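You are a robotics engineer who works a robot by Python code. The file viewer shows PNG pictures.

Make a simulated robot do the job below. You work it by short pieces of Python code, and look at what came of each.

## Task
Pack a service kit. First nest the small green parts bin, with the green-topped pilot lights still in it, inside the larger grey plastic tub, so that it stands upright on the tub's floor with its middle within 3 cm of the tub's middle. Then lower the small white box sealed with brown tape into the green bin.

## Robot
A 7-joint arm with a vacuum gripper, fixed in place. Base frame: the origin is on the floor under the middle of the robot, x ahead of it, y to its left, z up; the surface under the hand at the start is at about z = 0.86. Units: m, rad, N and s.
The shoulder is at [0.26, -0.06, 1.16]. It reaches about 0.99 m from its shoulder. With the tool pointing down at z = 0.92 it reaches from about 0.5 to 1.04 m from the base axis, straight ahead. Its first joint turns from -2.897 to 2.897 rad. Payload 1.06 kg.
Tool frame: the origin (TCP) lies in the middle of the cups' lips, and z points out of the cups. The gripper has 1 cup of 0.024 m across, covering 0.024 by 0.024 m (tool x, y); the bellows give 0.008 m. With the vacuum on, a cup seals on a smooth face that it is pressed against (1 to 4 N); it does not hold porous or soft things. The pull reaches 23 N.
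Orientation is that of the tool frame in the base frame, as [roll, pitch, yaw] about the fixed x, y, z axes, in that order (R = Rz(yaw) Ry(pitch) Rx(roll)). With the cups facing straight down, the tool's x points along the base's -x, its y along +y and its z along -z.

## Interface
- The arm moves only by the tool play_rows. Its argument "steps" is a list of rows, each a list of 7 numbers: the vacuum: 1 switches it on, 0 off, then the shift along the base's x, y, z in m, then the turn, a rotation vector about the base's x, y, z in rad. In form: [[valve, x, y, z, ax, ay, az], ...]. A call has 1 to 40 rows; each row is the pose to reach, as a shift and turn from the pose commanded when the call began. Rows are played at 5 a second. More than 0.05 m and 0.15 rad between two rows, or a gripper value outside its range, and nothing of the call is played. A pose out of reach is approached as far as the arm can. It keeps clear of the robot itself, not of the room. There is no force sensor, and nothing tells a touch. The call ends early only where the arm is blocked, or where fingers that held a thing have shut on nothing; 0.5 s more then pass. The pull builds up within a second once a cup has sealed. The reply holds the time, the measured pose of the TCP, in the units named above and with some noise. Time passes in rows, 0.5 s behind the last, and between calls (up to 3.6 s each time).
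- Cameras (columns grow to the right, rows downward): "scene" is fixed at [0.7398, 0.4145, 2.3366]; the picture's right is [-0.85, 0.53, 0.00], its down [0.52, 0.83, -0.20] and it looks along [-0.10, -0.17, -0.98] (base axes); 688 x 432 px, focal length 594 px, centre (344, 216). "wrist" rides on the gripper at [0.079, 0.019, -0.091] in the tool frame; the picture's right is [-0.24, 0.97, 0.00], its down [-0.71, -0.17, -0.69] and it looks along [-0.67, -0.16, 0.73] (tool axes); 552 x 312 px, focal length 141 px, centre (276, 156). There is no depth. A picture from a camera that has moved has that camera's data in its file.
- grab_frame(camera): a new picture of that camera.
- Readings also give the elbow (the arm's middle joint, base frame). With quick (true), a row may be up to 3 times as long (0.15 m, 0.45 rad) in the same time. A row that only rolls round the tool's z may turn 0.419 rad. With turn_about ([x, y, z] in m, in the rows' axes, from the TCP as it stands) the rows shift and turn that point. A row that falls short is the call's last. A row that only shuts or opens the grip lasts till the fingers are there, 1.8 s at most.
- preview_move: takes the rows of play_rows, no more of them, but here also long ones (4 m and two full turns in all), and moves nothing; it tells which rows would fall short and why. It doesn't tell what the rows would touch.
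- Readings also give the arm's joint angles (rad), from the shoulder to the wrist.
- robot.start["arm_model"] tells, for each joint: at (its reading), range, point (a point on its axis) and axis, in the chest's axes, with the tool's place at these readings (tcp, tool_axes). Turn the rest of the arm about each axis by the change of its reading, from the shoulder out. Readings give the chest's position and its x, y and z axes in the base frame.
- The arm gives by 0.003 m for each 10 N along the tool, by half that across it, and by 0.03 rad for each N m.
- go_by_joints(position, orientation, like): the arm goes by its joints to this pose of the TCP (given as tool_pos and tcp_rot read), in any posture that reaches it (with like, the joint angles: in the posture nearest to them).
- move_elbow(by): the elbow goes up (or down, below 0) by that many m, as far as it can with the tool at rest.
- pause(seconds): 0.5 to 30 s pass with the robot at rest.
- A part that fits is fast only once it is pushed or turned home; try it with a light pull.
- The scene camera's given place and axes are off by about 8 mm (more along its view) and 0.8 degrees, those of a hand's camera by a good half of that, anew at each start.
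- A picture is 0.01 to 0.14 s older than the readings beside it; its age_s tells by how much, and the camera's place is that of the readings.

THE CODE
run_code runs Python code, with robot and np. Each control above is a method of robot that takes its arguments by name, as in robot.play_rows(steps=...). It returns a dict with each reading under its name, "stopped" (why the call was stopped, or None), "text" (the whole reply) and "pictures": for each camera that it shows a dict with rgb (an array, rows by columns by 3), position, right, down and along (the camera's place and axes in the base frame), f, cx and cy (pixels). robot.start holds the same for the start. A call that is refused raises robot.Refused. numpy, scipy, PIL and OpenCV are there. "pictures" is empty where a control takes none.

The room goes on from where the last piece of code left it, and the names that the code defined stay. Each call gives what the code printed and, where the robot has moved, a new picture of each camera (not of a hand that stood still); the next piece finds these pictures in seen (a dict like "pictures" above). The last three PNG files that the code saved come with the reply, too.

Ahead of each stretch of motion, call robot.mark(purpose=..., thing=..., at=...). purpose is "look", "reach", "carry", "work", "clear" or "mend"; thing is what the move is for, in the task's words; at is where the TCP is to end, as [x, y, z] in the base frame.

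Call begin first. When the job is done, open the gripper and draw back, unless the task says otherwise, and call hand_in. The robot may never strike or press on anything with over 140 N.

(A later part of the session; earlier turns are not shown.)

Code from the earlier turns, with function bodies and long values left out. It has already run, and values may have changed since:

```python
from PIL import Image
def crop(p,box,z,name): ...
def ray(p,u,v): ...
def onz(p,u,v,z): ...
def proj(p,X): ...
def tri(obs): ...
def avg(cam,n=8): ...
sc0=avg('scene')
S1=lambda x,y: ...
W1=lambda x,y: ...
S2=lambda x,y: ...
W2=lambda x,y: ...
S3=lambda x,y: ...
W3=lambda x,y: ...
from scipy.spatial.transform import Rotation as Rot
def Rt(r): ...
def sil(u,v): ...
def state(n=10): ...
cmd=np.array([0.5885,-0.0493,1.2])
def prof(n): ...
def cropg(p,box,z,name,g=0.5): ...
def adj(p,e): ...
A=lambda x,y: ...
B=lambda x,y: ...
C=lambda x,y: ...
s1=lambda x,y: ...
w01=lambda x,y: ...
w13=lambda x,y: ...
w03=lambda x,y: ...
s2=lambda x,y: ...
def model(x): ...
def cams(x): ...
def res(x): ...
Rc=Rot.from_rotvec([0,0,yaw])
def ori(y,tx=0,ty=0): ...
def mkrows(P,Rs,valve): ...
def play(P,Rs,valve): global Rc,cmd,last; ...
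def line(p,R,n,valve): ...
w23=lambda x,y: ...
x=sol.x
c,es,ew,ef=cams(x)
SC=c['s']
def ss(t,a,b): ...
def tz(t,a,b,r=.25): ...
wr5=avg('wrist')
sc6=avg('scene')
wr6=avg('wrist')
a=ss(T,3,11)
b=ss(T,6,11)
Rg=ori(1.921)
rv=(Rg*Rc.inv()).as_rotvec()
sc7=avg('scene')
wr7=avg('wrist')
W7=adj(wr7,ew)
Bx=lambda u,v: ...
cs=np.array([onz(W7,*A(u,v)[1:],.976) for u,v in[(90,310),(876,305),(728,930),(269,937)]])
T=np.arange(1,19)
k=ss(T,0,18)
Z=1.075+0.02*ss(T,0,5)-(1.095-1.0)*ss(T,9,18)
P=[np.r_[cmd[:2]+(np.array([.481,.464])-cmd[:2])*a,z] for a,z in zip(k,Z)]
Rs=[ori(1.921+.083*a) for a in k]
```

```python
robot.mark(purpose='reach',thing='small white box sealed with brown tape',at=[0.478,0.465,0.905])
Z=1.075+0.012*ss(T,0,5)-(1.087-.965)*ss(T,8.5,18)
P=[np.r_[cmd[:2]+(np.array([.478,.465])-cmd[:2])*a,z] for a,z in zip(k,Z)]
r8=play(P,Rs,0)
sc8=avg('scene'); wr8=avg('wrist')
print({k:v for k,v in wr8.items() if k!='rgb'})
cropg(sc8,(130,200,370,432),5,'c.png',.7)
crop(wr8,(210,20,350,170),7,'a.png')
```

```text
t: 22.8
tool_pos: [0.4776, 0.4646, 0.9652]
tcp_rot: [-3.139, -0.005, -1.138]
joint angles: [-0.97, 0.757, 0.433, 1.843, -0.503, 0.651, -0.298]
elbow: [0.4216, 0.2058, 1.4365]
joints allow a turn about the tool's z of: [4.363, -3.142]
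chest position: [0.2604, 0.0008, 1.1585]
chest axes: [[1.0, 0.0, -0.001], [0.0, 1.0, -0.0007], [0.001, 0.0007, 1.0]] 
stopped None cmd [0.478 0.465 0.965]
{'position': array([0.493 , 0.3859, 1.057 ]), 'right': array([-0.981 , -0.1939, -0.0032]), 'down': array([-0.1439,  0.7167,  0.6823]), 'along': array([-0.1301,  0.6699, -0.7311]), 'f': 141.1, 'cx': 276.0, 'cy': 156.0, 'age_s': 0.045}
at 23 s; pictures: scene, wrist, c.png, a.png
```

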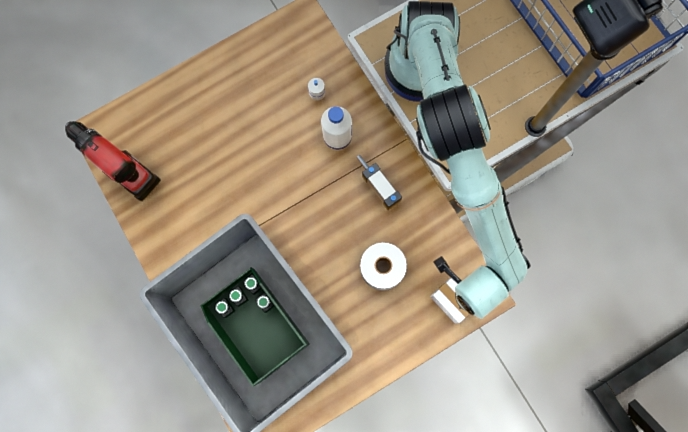

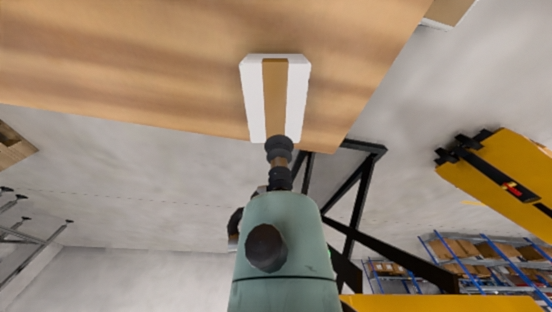

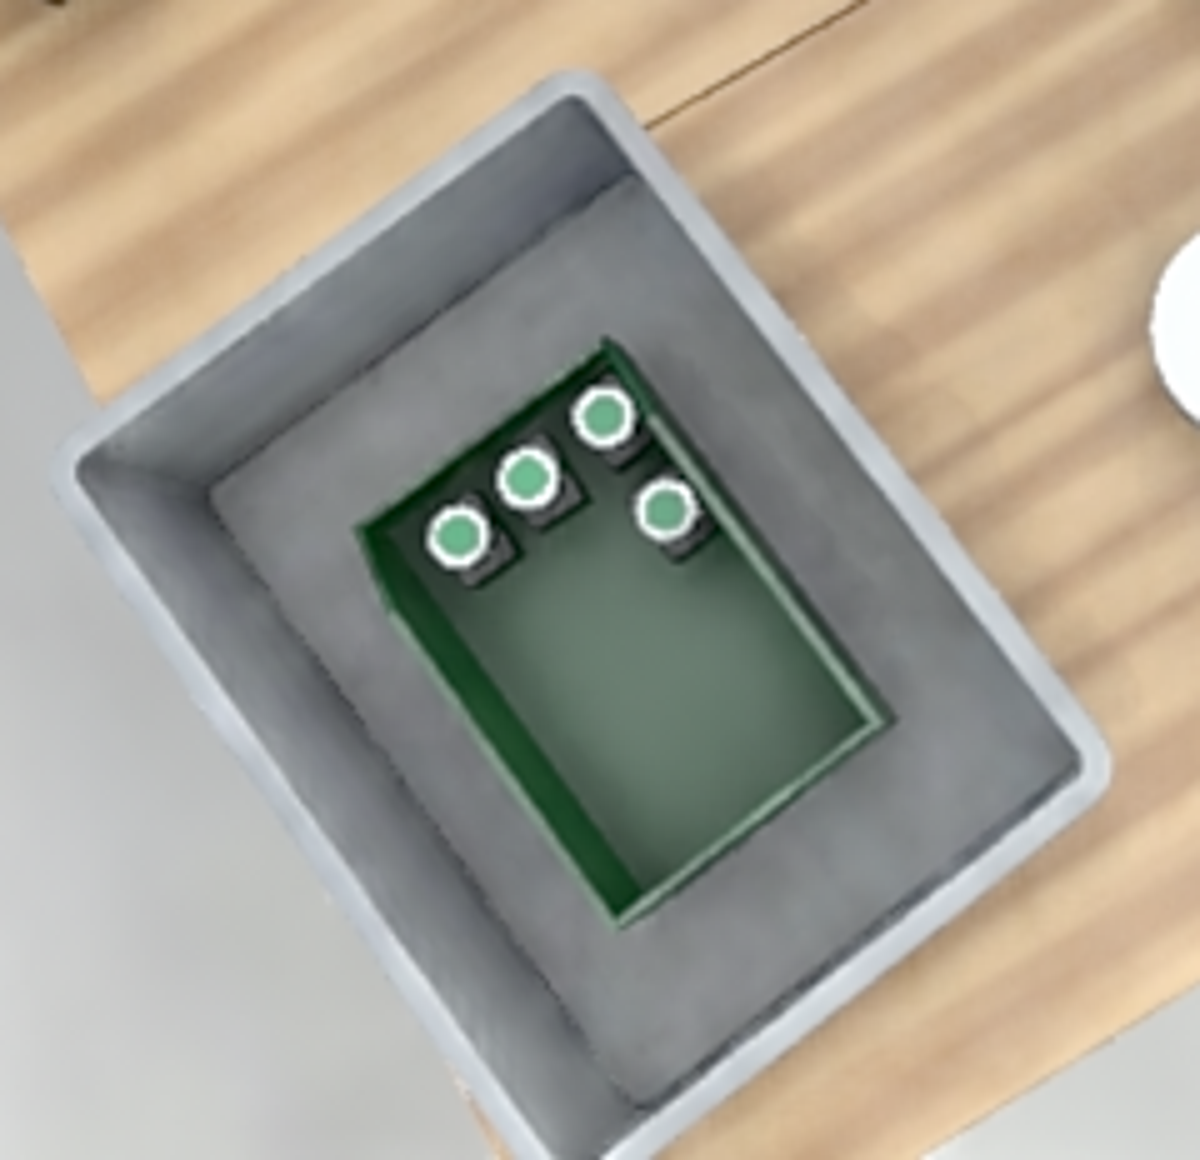

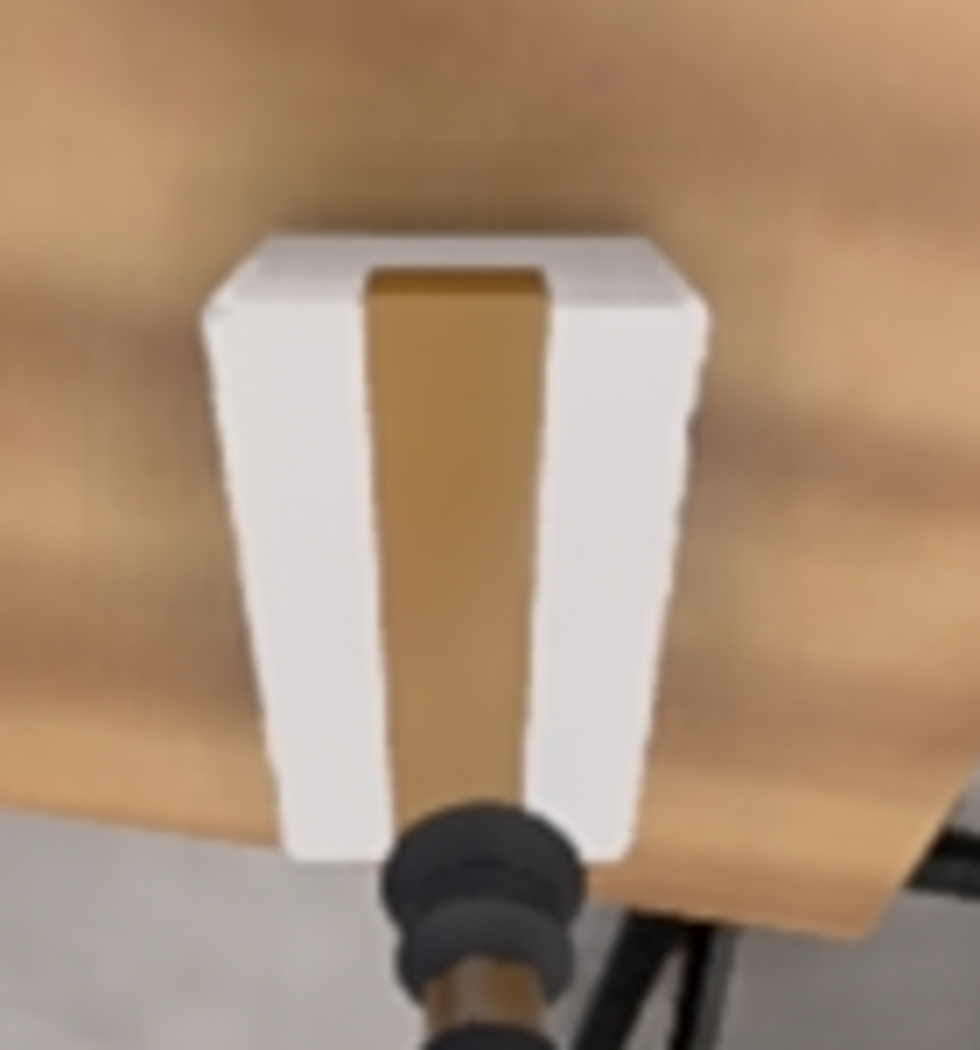

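```python
W8=adj(wr8,ew)
E=lambda u,v:(W8,210+u/7,20+v/7);F=lambda u,v:(W7,375+u/16,140+v/16)
for o in([E(200,303),F(548,452)],[E(713,305),F(938,440),Bx(447,165)],[E(630,862),F(655,738),Bx(822,555)],[E(287,862),F(305,768),Bx(553,825)],[E(363,297),F(683,450),Bx(272,342)],[E(552,298),F(825,442),Bx(365,250)]):
    print(tri(o),tri(o[:2])[0])
b=np.array([onz(*E(u,v),.909) for u,v in[(200,303),(713,305),(630,862),(287,862)]]);print(b,b.mean(0),np.linalg.norm(b[1]-b[0]),np.linalg.norm(b[2]-b[1]),np.degrees(np.arctan2(*(b[2]-b[1]+b[3]-b[0])[[1,0]])))
print([onz(*E(u,v),.865) for u,v in[(268,235),(650,236)]])
cs=np.array([onz(SC,*s1(u,v)[1:],.869+h) for u,v,h in[(354,528,.05),(608,336,.05),(884,719,.107),(620,930,.107)]])
bc=cs.mean(0)[:2];d=(cs[2]+cs[3]-cs[0]-cs[1])[:2];ba=np.arctan2(d[1],d[0]);print(cs,bc,np.degrees(ba),x[9:11])
U=np.array([np.cos(ba),np.sin(ba)]);V=np.array([-U[1],U[0]])
for u,v,z in[(666,510,.921),(678,563,.872),(712,540,.872),(476,590,.872),(522,555,.872)]:
    p=onz(SC,*s1(u,v)[1:],z)[:2]-bc;print(p@U,p@V)
```

```text
(array([0.5227, 0.4223, 0.9098]), [array([ 0.3, -0.6]), array([-0.2,  0.1])]) [0.5227 0.4223 0.9098]
(array([0.4569, 0.4121, 0.9091]), [array([0.8, 2.8]), array([-0.2, -0.1]), array([-0.8, -0.4])]) [0.459  0.4104 0.9109]
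(array([0.4383, 0.5001, 0.9097]), [array([1.6, 1.2]), array([-1.2,  0. ]), array([-0.8, -0.8])]) [0.4425 0.4948 0.914 ]
(array([0.503 , 0.5139, 0.9109]), [array([1.3, 2.2]), array([-0.7, -0.3]), array([-1. , -0.8])]) [0.5052 0.5097 0.9136]
(array([0.5   , 0.4203, 0.9097]), [array([2.5, 3.5]), array([-0.6,  0.3]), array([-1.5, -0.8])]) [0.5024 0.4174 0.9115]
(array([0.4769, 0.4156, 0.9093]), [array([1.5, 3.2]), array([-0.7,  0.2]), array([-1.1, -0.9])]) [0.4791 0.4131 0.9112]
[[0.5231 0.4229 0.909 ]
 [0.4584 0.4102 0.909 ]
 [0.4407 0.4991 0.909 ]
 [0.5052 0.512  0.909 ]] [0.4819 0.4611 0.909 ] 0.06598293691785236 0.09063724839749387 101.30293263522087
[array([0.5209, 0.4209, 0.865 ]), array([0.4609, 0.4091, 0.865 ])]
[[1.0062 0.1614 0.919 ]
 [0.8573 0.1443 0.919 ]
 [0.8309 0.3709 0.976 ]
 [0.9782 0.3892 0.976 ]] [0.9182 0.2665] 96.82875778913487 [0.919  0.2657]
-0.029467897410191523 0.047706379790782905
-0.011858411832304953 0.03311792361190016
-0.010528550497087116 0.052944732360490056
-0.06247217672355117 -0.05281888042970466
-0.062299061894685 -0.025064563187582604
at 23 s; pictures: none, as the robot has not moved
```

```python
robot.mark(purpose='reach',thing='small white box sealed with brown tape',at=[0.481,0.462,0.904])
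P=[[.4788,.4642,.955],[.480,.463,.936],[.481,.462,.919],[.481,.462,.909],[.481,.462,.904],[.481,.462,.904]]
r9=play(P,[Rc]*6,[0,0,0,1,1,1])
sc9=avg('scene'); wr9=avg('wrist')
print({k:v for k,v in wr9.items() if k!='rgb'})
crop(wr9,(200,60,360,210),7,'a.png')
```

```text
t: 24.1
tool_pos: [0.4805, 0.4624, 0.9096]
tcp_rot: [-3.139, -0.004, -1.138]
joint angles: [-1.004, 0.855, 0.368, 1.843, -0.555, 0.55, -0.265]
elbow: [0.428, 0.2289, 1.4049]
joints allow a turn about the tool's z of: [4.538, -3.142]
chest position: [0.2599, -0.0007, 1.1596]
chest axes: [[1.0, -0.0001, -0.0006], [0.0001, 1.0, 0.0001], [0.0006, -0.0001, 1.0]] 
stopped None cmd [0.481 0.462 0.904]
{'position': array([0.4981, 0.3823, 1.0004]), 'right': array([-0.9814, -0.1916, -0.0019]), 'down': array([-0.1411,  0.716 ,  0.6836]), 'along': array([-0.1296,  0.6713, -0.7298]), 'f': 141.1, 'cx': 276.0, 'cy': 156.0, 'age_s': 0.043}
at 24 s; pictures: scene, wrist, a.png
```

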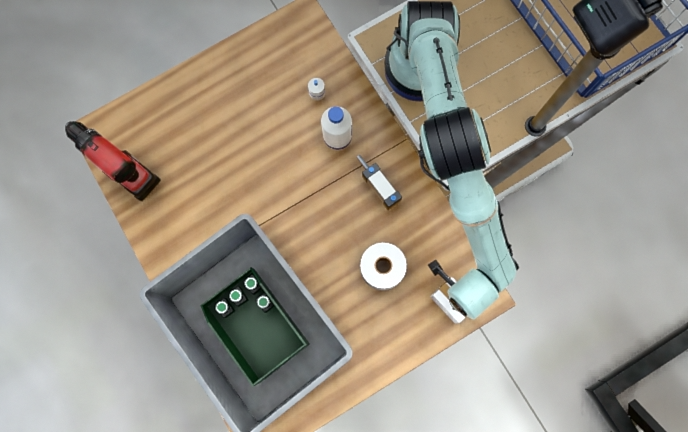

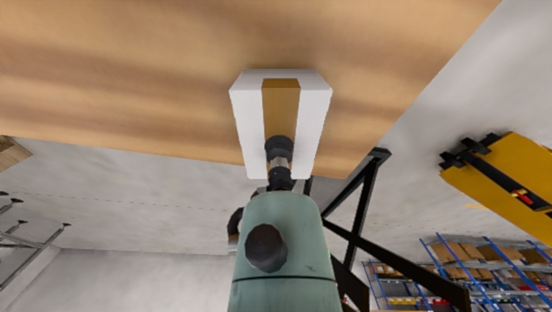

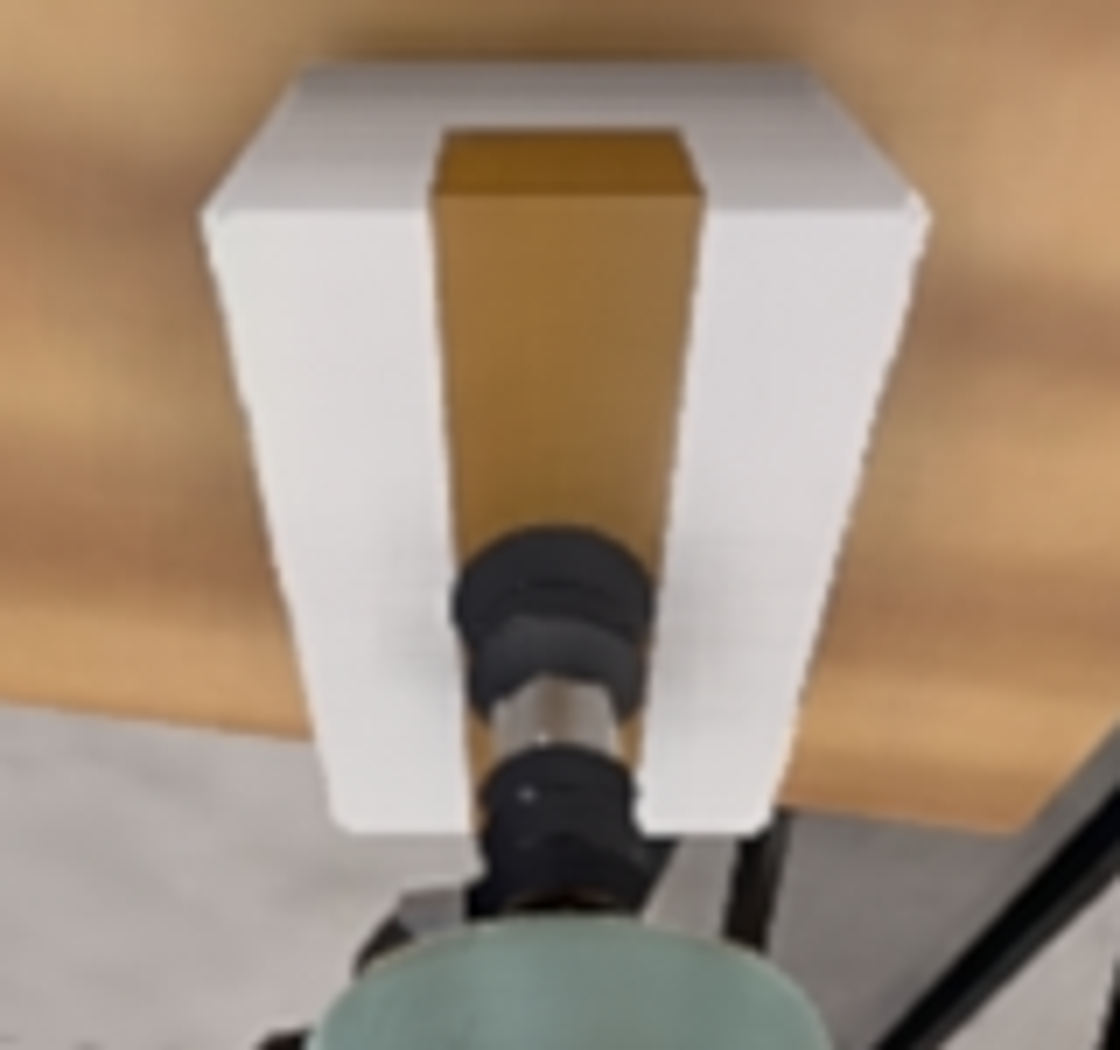

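```python
G=np.array([0.925,0.3126])
robot.mark(purpose='carry',thing='small white box sealed with brown tape',at=[0.925,0.3126,0.916])
r10=line([.481,.462,.955],Rc,4,1)
sc10=avg('scene'); wr10=avg('wrist')
crop(wr10,(200,60,360,210),7,'a.png')
T=np.arange(1,22);k=ss(T,1,19)
Z=.955+(1.128-.955)*ss(T,0,9)-(1.128-1.045)*ss(T,15.5,21)
P=[np.r_[cmd[:2]+(G-cmd[:2])*a,z] for a,z in zip(k,Z)]
Rs=[ori(2.004-.080*a) for a in k]
print(np.array(P));print(robot.preview_move(steps=mkrows(P,Rs,1))['text'])
```

```text
t: 25.7
tool_pos: [0.481, 0.4612, 0.9556]
tcp_rot: [-3.141, -0.007, -1.138]
joint angles: [-0.969, 0.773, 0.422, 1.847, -0.511, 0.634, -0.298]
elbow: [0.4244, 0.2075, 1.4296]
joints allow a turn about the tool's z of: [4.363, -3.142]
chest position: [0.2603, 0.0016, 1.1596]
chest axes: [[1.0, 0.0, -0.0008], [0.0, 1.0, -0.0005], [0.0008, 0.0005, 1.0]] 
stopped None cmd [0.481 0.462 0.955]
[[0.481  0.462  0.9602]
 [0.4844 0.4609 0.9752]
 [0.4944 0.4575 0.9982]
 [0.5107 0.452  1.0265]
 [0.5329 0.4445 1.0565]
 [0.5603 0.4353 1.0847]
 [0.592  0.4247 1.1078]
 [0.6271 0.4128 1.1228]
 [0.6645 0.4003 1.128 ]
 [0.703  0.3873 1.128 ]
 [0.7415 0.3743 1.128 ]
 [0.7789 0.3618 1.128 ]
 [0.814  0.3499 1.128 ]
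 [0.8457 0.3393 1.128 ]
 [0.8731 0.3301 1.128 ]
 [0.8953 0.3226 1.1263]
 [0.9116 0.3171 1.1137]
 [0.9216 0.3137 1.0924]
 [0.925  0.3126 1.0693]
 [0.925  0.3126 1.0516]
 [0.925  0.3126 1.045 ]]
every row is in reach
at 26 s; pictures: scene, wrist, a.png
```

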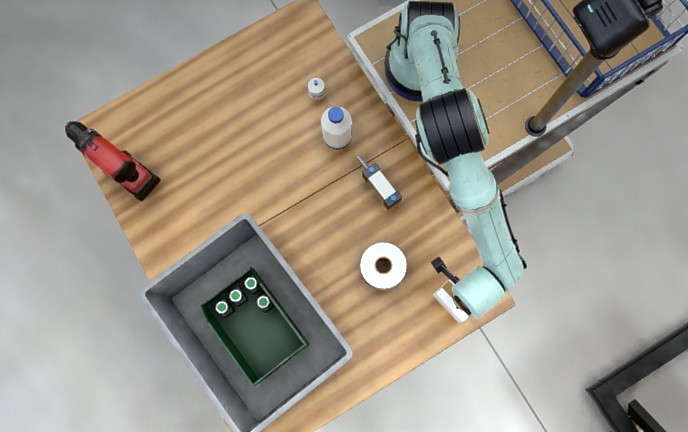

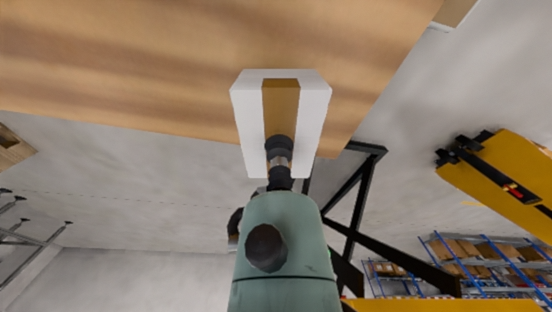

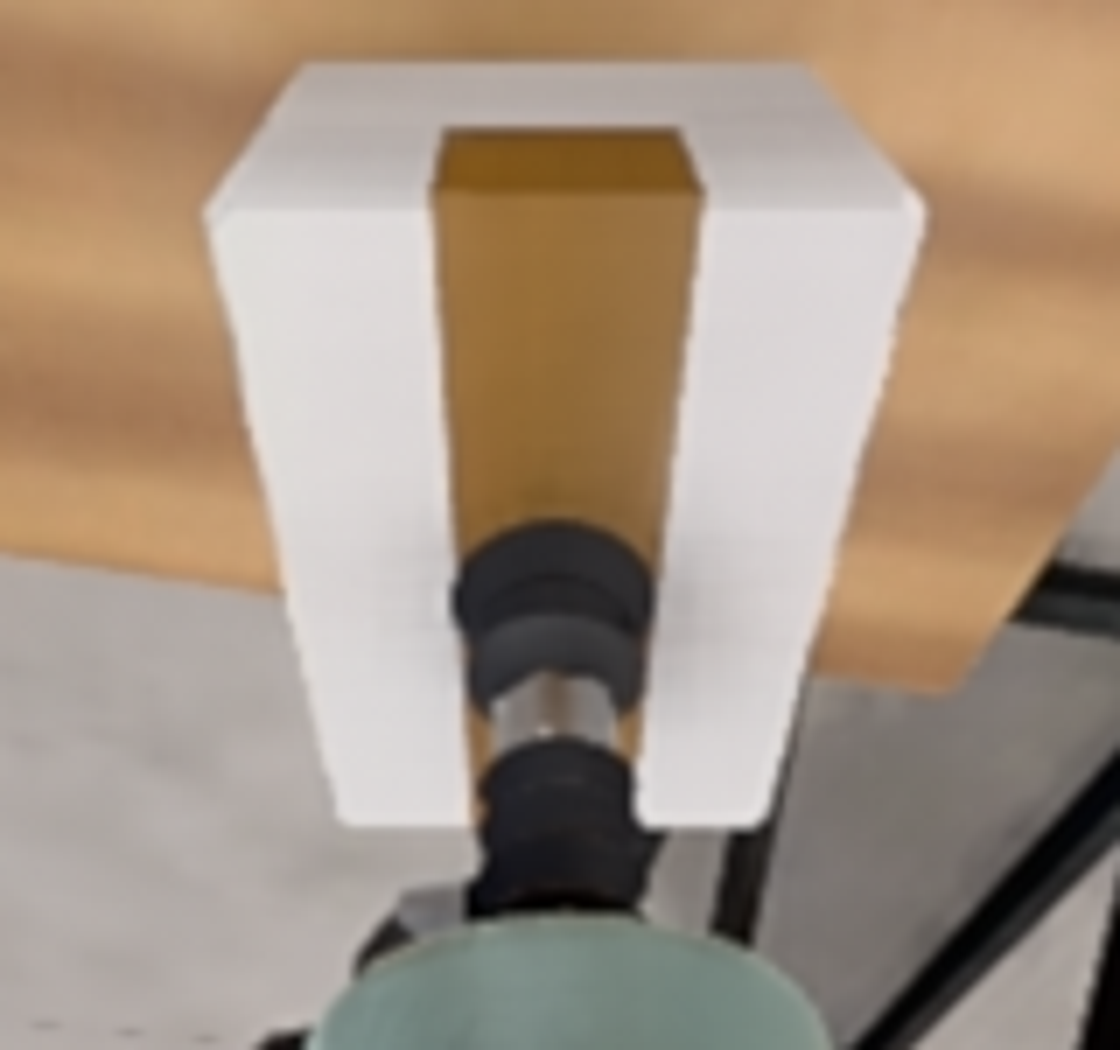

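```python
r11=play(P,Rs,1)
sc11=avg('scene'); wr11=avg('wrist')
W11=adj(wr11,ew)
from PIL import ImageDraw
cropg(wr11,(150,0,400,200),6,'a.png',.6)
im=Image.open('a.png');dr=ImageDraw.Draw(im)
top=np.array([onz(W11,200+u/7,60+v/7,1.045) for u,v in[(201,207),(930,207),(768,828),(338,828)]]);print(top,top.mean(0))
for z in(.976,.872):
    q=[tuple((proj(W11,[*p[:2],z])-[150,0])*6) for p in top];dr.line(q+q[:1],fill='red' if z>.9 else 'yellow',width=2)
im.save('a.png')
cropg(sc11,(130,200,370,432),5,'c.png',.7)
```

```text
t: 31.0
tool_pos: [0.925, 0.3127, 1.0468]
tcp_rot: [3.14, -0.001, -1.218]
joint angles: [-0.412, 1.127, 0.531, 0.801, -0.496, 1.309, -1.124]
elbow: [0.6085, 0.1137, 1.3053]
joints allow a turn about the tool's z of: [4.363, -2.094]
chest position: [0.2605, 0.0014, 1.1595]
chest axes: [[1.0, 0.0, -0.0011], [0.0, 1.0, -0.0002], [0.0011, 0.0002, 1.0]] 
stopped None cmd [0.925  0.3126 1.045 ]
[[0.9619 0.2701 1.045 ]
 [0.8968 0.2626 1.045 ]
 [0.8861 0.352  1.045 ]
 [0.9512 0.3593 1.045 ]] [0.924 0.311 1.045]
at 31 s; pictures: scene, wrist, a.png, c.png
```

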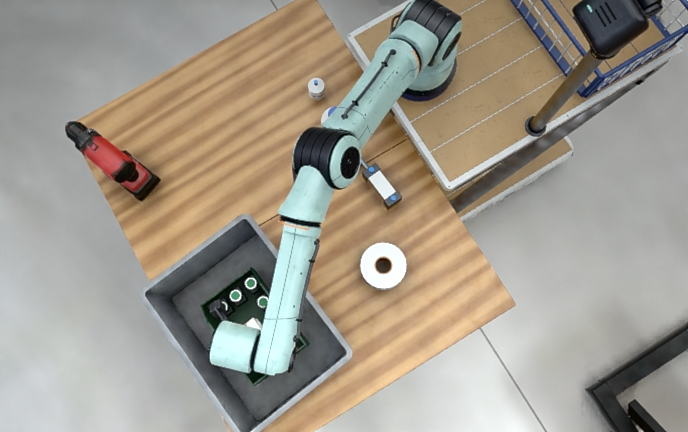

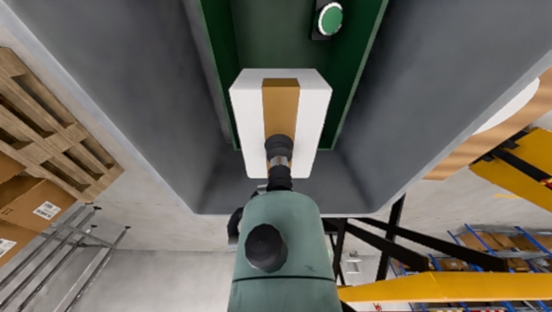

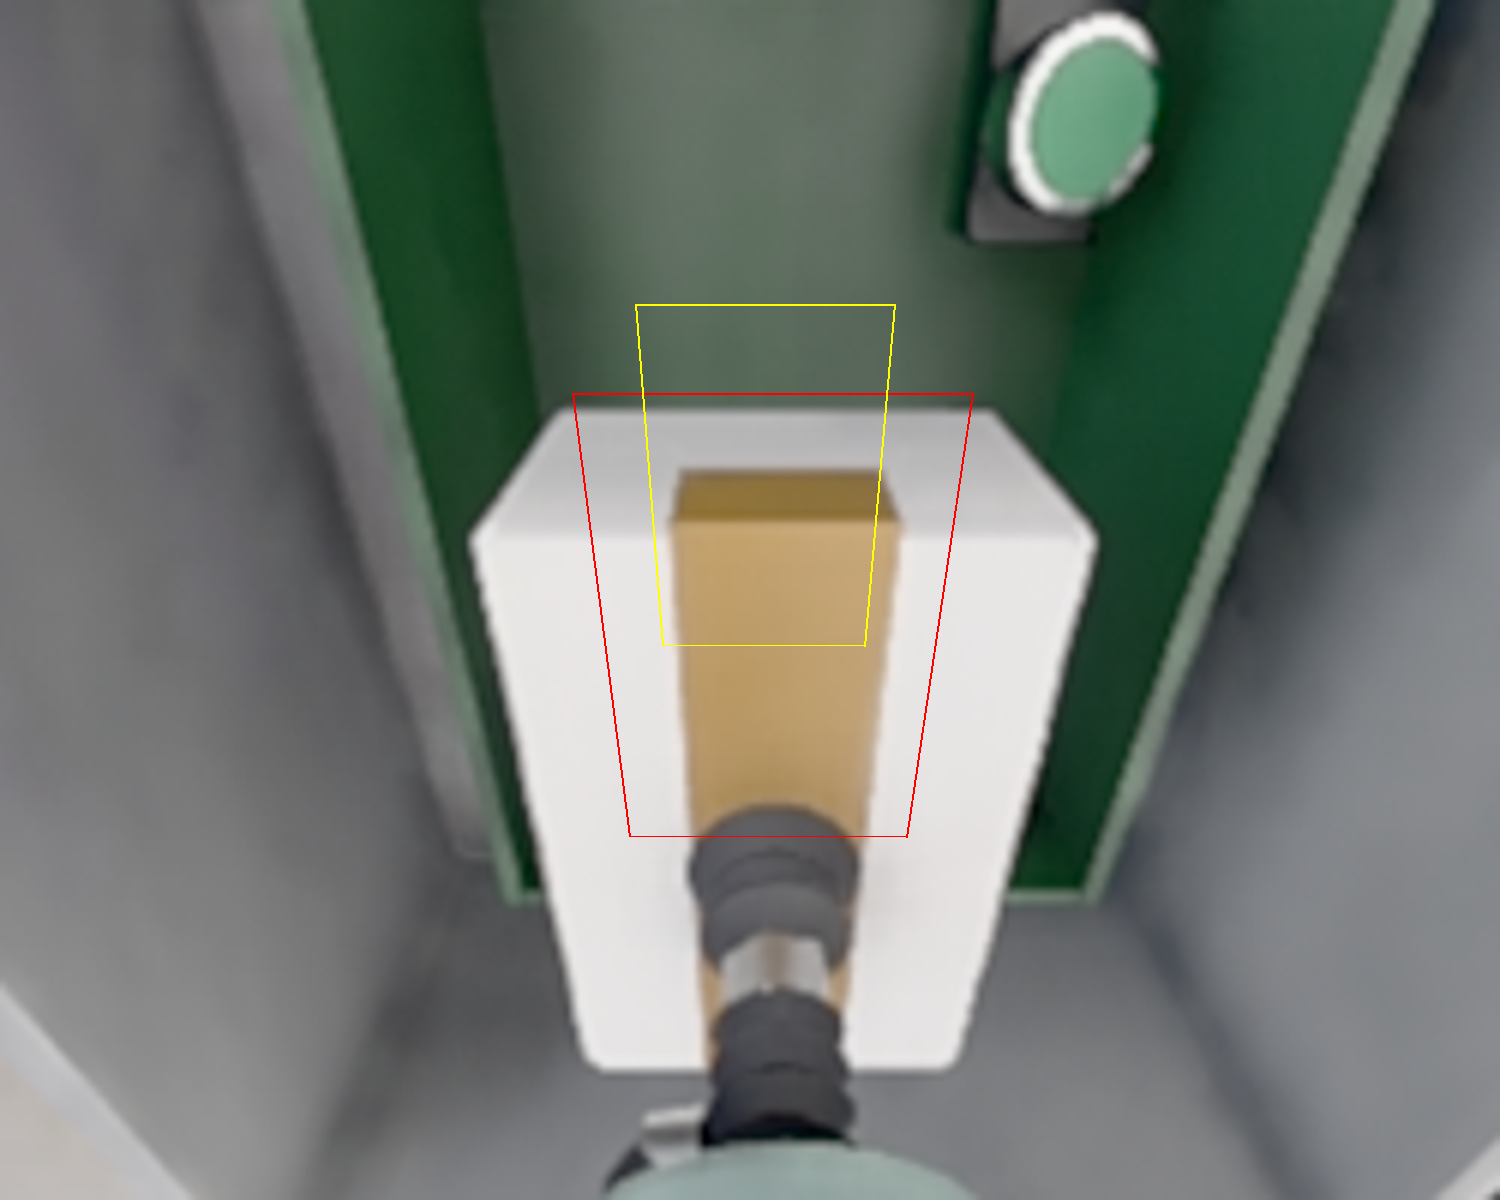

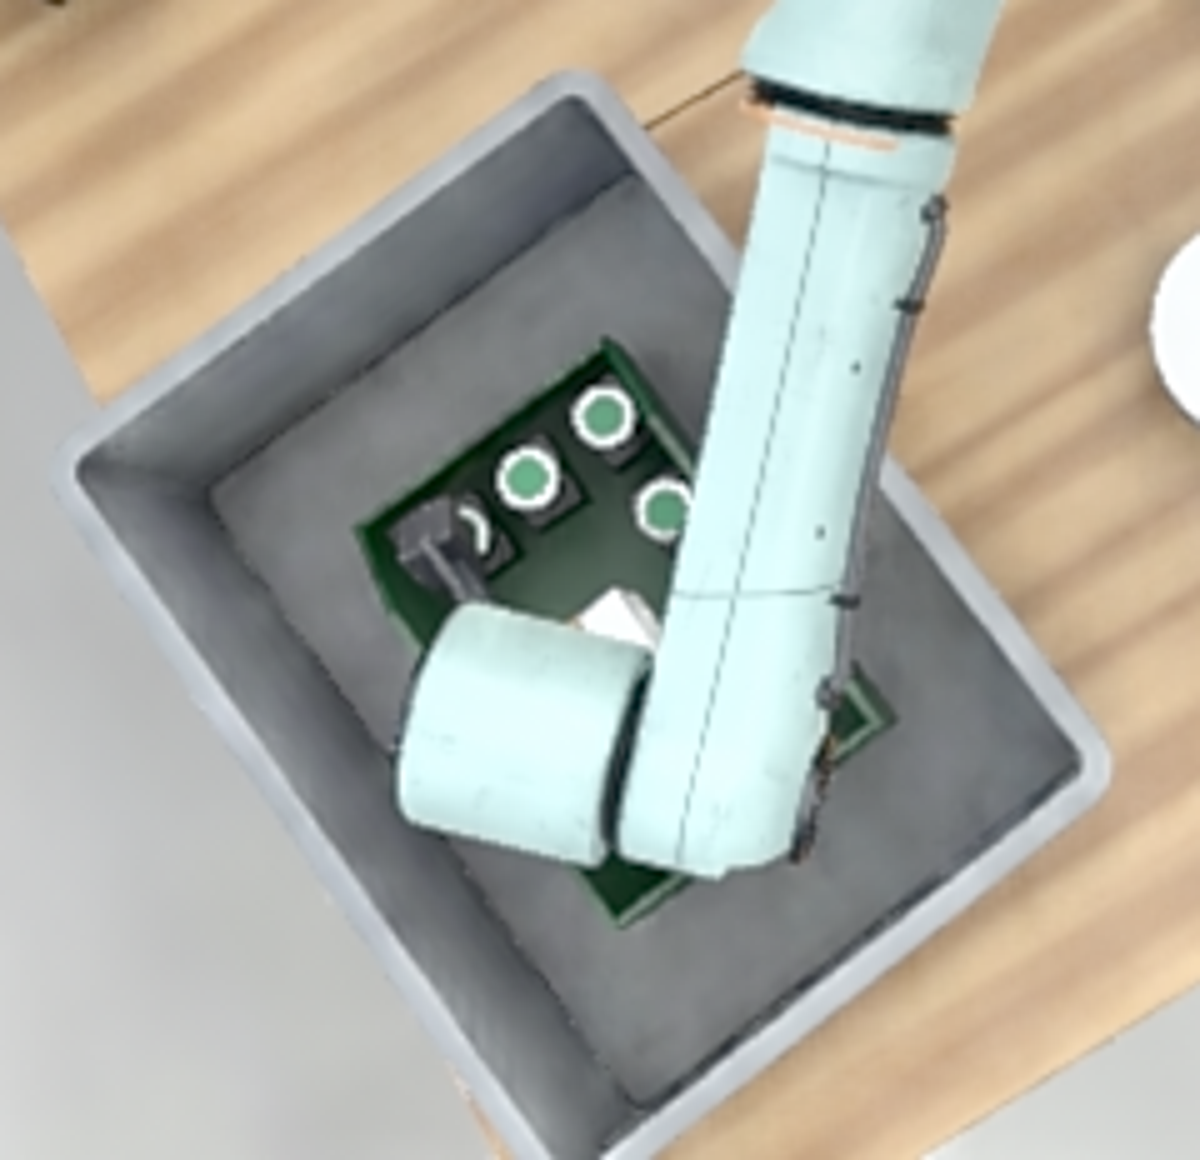

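```python
zs=[1.037,1.016,.987,.958,.936,.924,.918,.915]
r12=play([[*G,z] for z in zs],[Rc]*len(zs),1)
sc12=avg('scene'); wr12=avg('wrist')
print(wr11['position'],wr12['position'])
crop(wr12,(200,60,360,210),7,'a.png')
```

```text
t: 32.9
tool_pos: [0.9242, 0.3137, 0.9192]
tcp_rot: [-3.141, -0.001, -1.218]
joint angles: [-0.421, 1.278, 0.485, 0.836, -0.522, 1.121, -1.107]
elbow: [0.6223, 0.1252, 1.2477]
joints allow a turn about the tool's z of: [4.363, -2.094]
chest position: [0.2602, 0.0013, 1.1596]
chest axes: [[1.0, 0.0, -0.0008], [0.0, 1.0, -0.0001], [0.0008, 0.0001, 1.0]] 
stopped None cmd [0.925  0.3126 0.915 ]
[0.9338 0.2321 1.1367] [0.9345 0.233  1.0102]
at 33 s; pictures: scene, wrist, a.png
```

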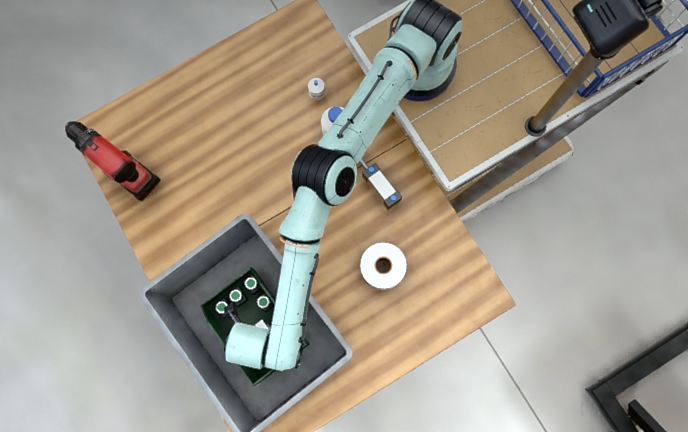

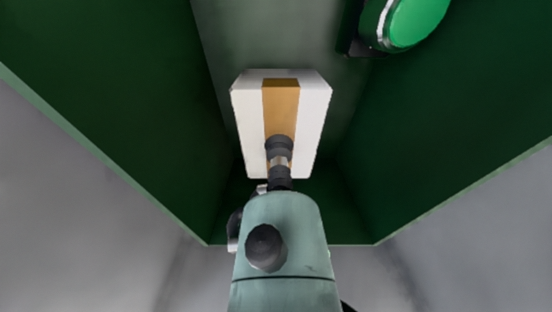

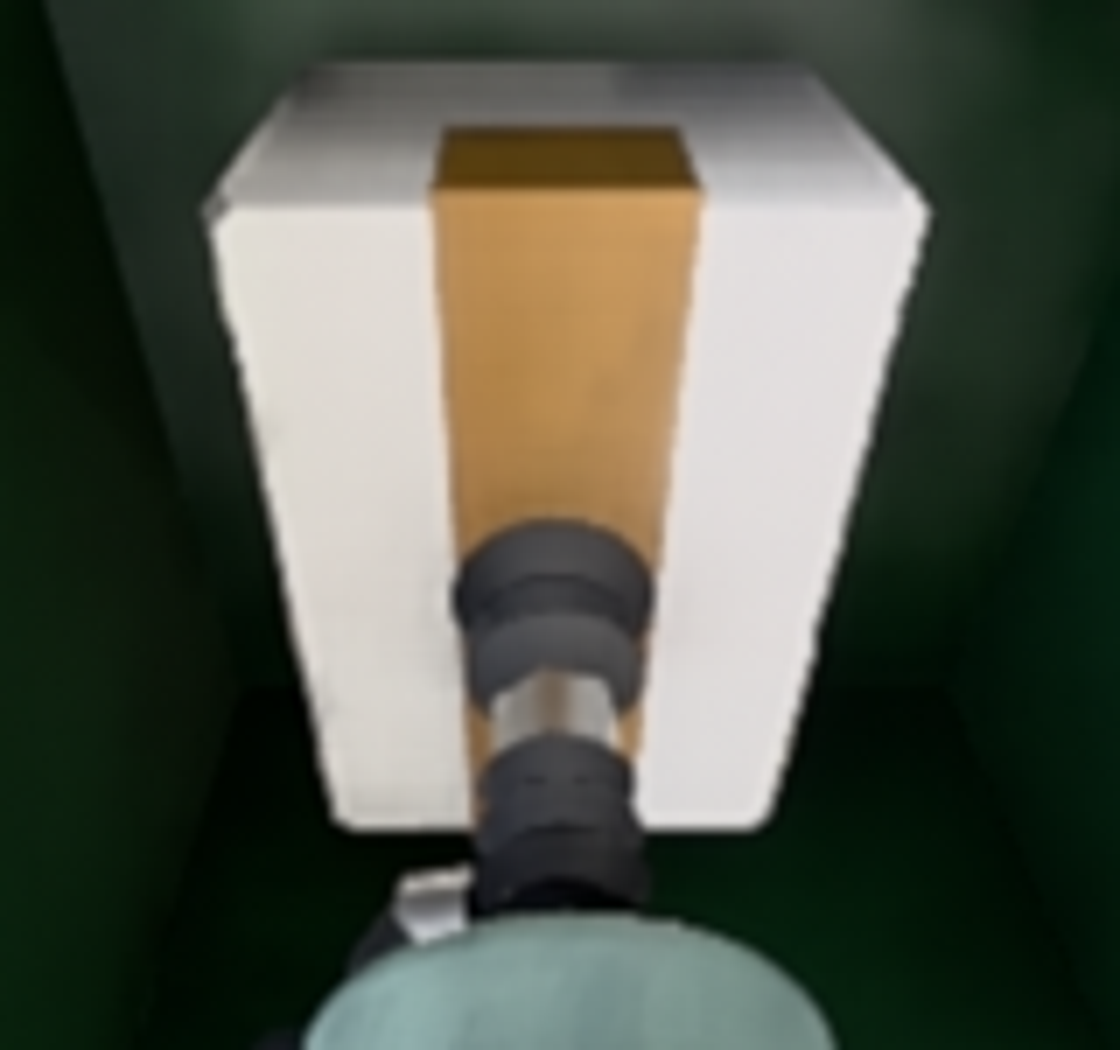

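```python
robot.mark(purpose='clear',thing='small white box sealed with brown tape',at=[0.80,0.23,1.15])
T=np.arange(1,15);a=ss(T,3,12);b=ss(T,7.5,14)
P=[np.r_[G+(np.array([.80,.23])-G)*j,.915+(1.15-.915)*i] for i,j in zip(a,b)]
r13=play(P,[Rc]*len(P),0)
sc13=avg('scene'); wr13=avg('wrist')
cropg(sc13,(130,200,370,432),5,'c.png',.7)
cropg(wr13,(0,0,552,312),3,'a.png',.7)
Image.fromarray((0.5*sc0['rgb']+0.5*sc13['rgb']).astype(np.uint8)).resize((1376,864),Image.BICUBIC).save('b.png')
```

```text
t: 36.6
tool_pos: [0.7995, 0.2301, 1.1512]
tcp_rot: [3.141, -0.002, -1.22]
joint angles: [-0.248, 0.606, 0.534, 1.517, -0.332, 1.108, -1.07]
elbow: [0.5098, 0.024, 1.4791]
joints allow a turn about the tool's z of: [4.887, -2.443]
chest position: [0.2607, 0.0014, 1.1595]
chest axes: [[1.0, 0.0, -0.0012], [0.0, 1.0, -0.0002], [0.0012, 0.0002, 1.0]] 
stopped None cmd [0.8  0.23 1.15]
at 37 s; pictures: scene, wrist, c.png, a.png, b.png
```

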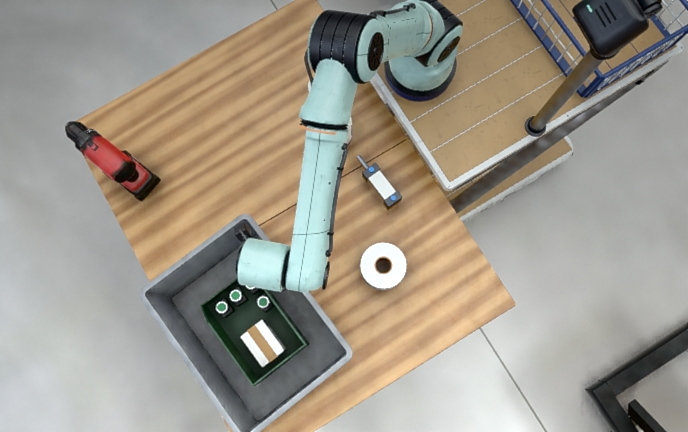

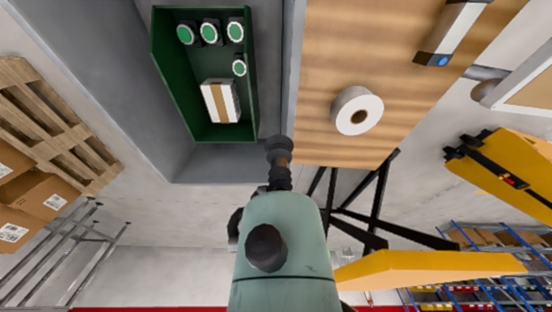

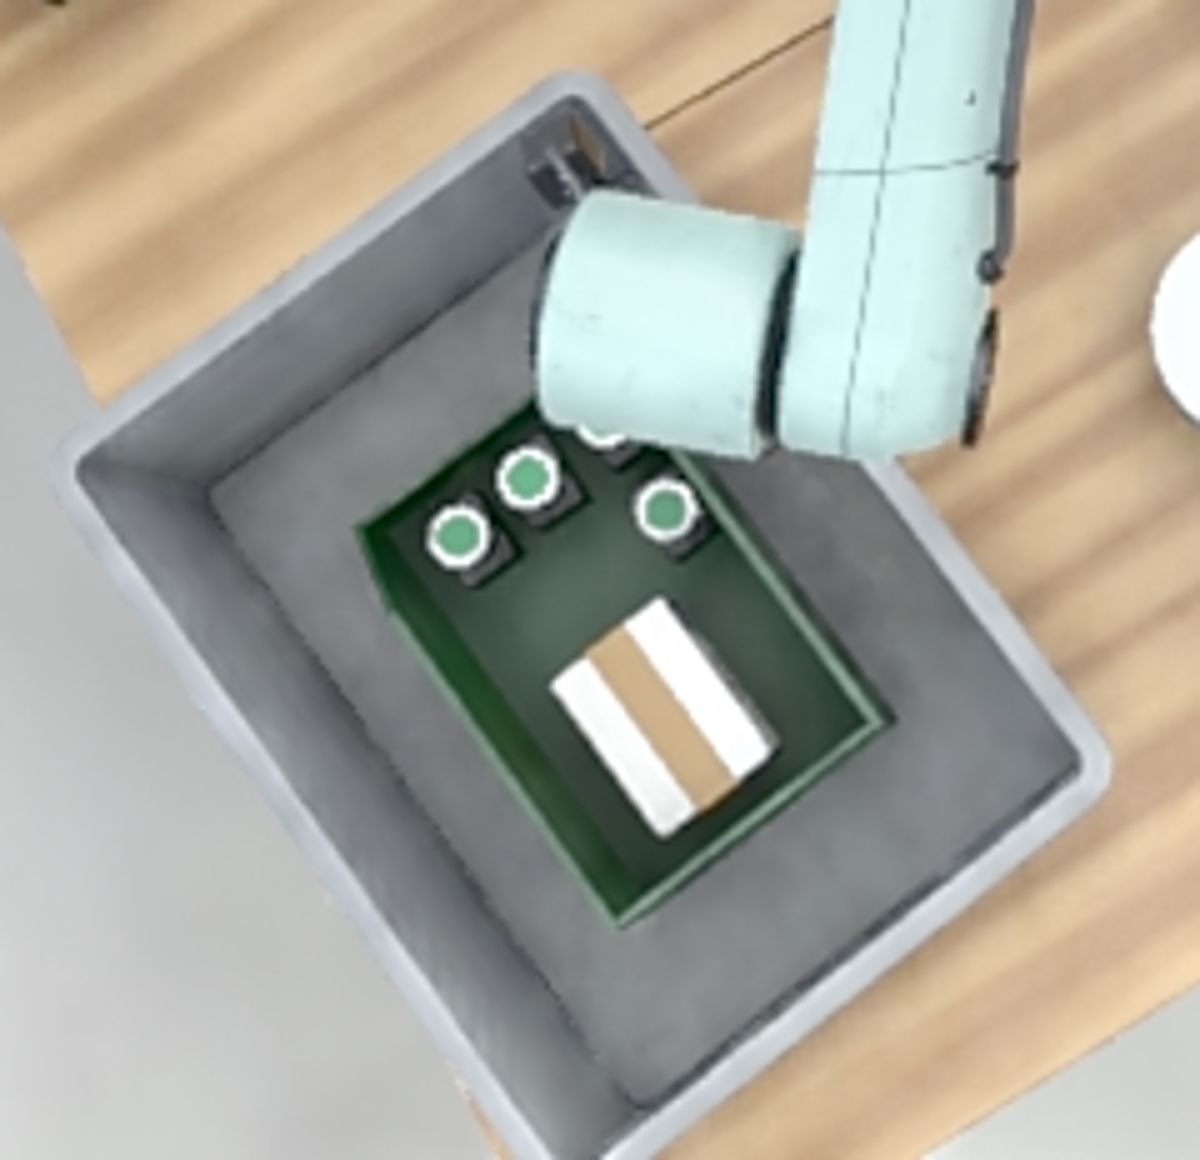

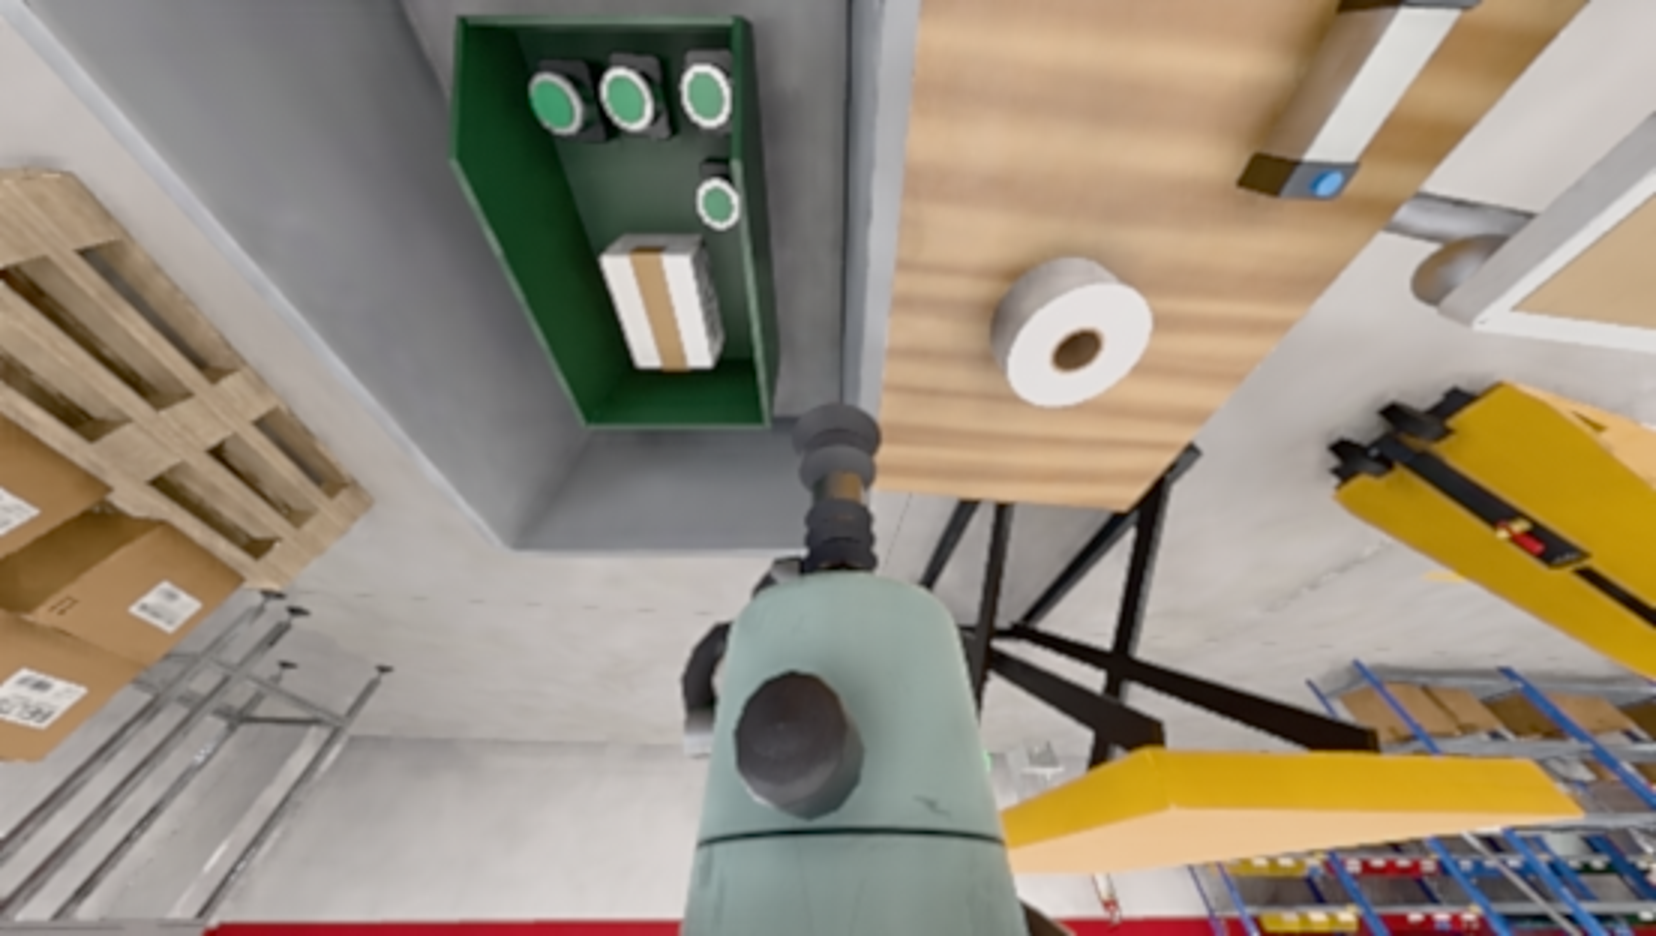

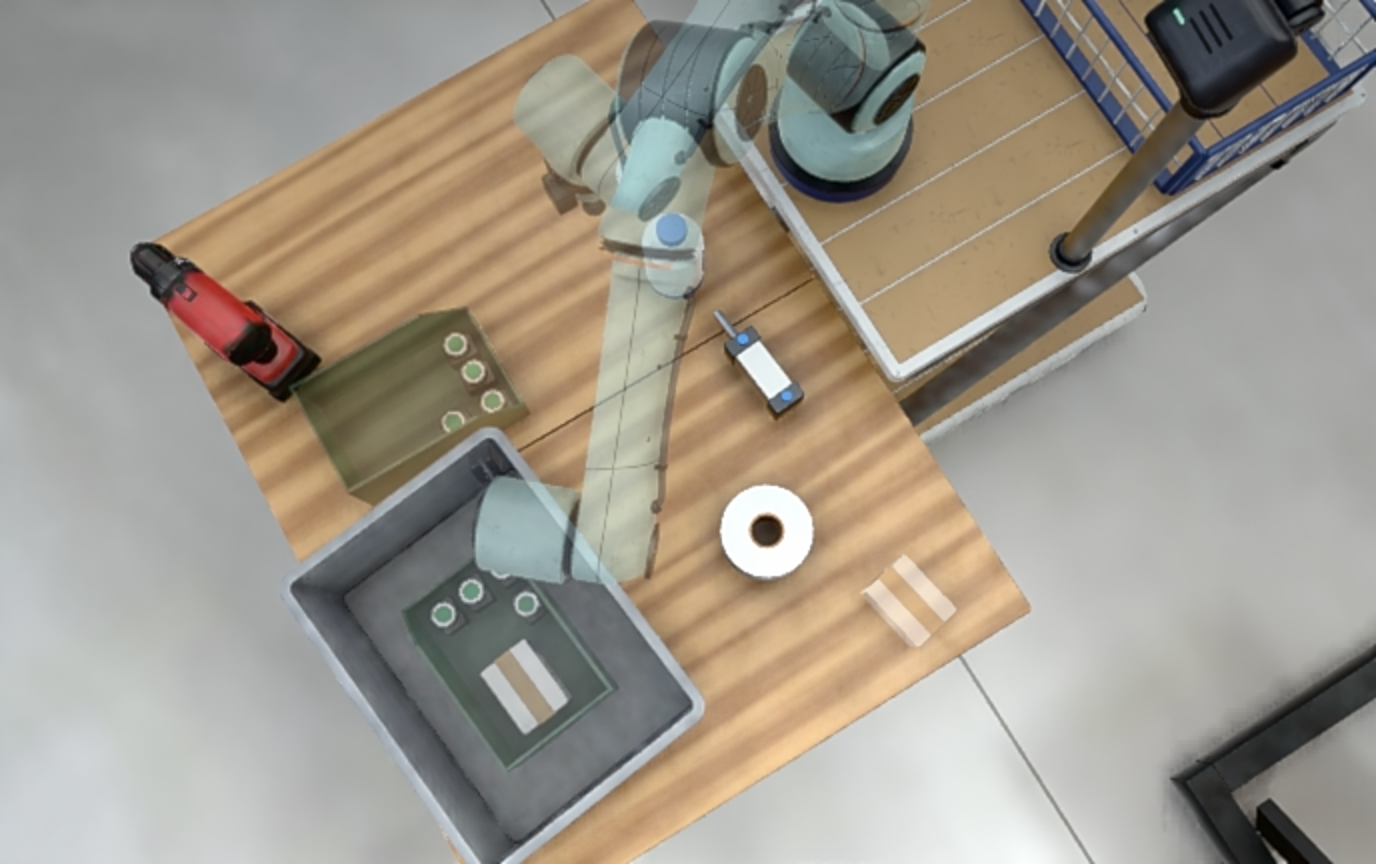

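Request:
hand_in()

```text
Handed in.
```

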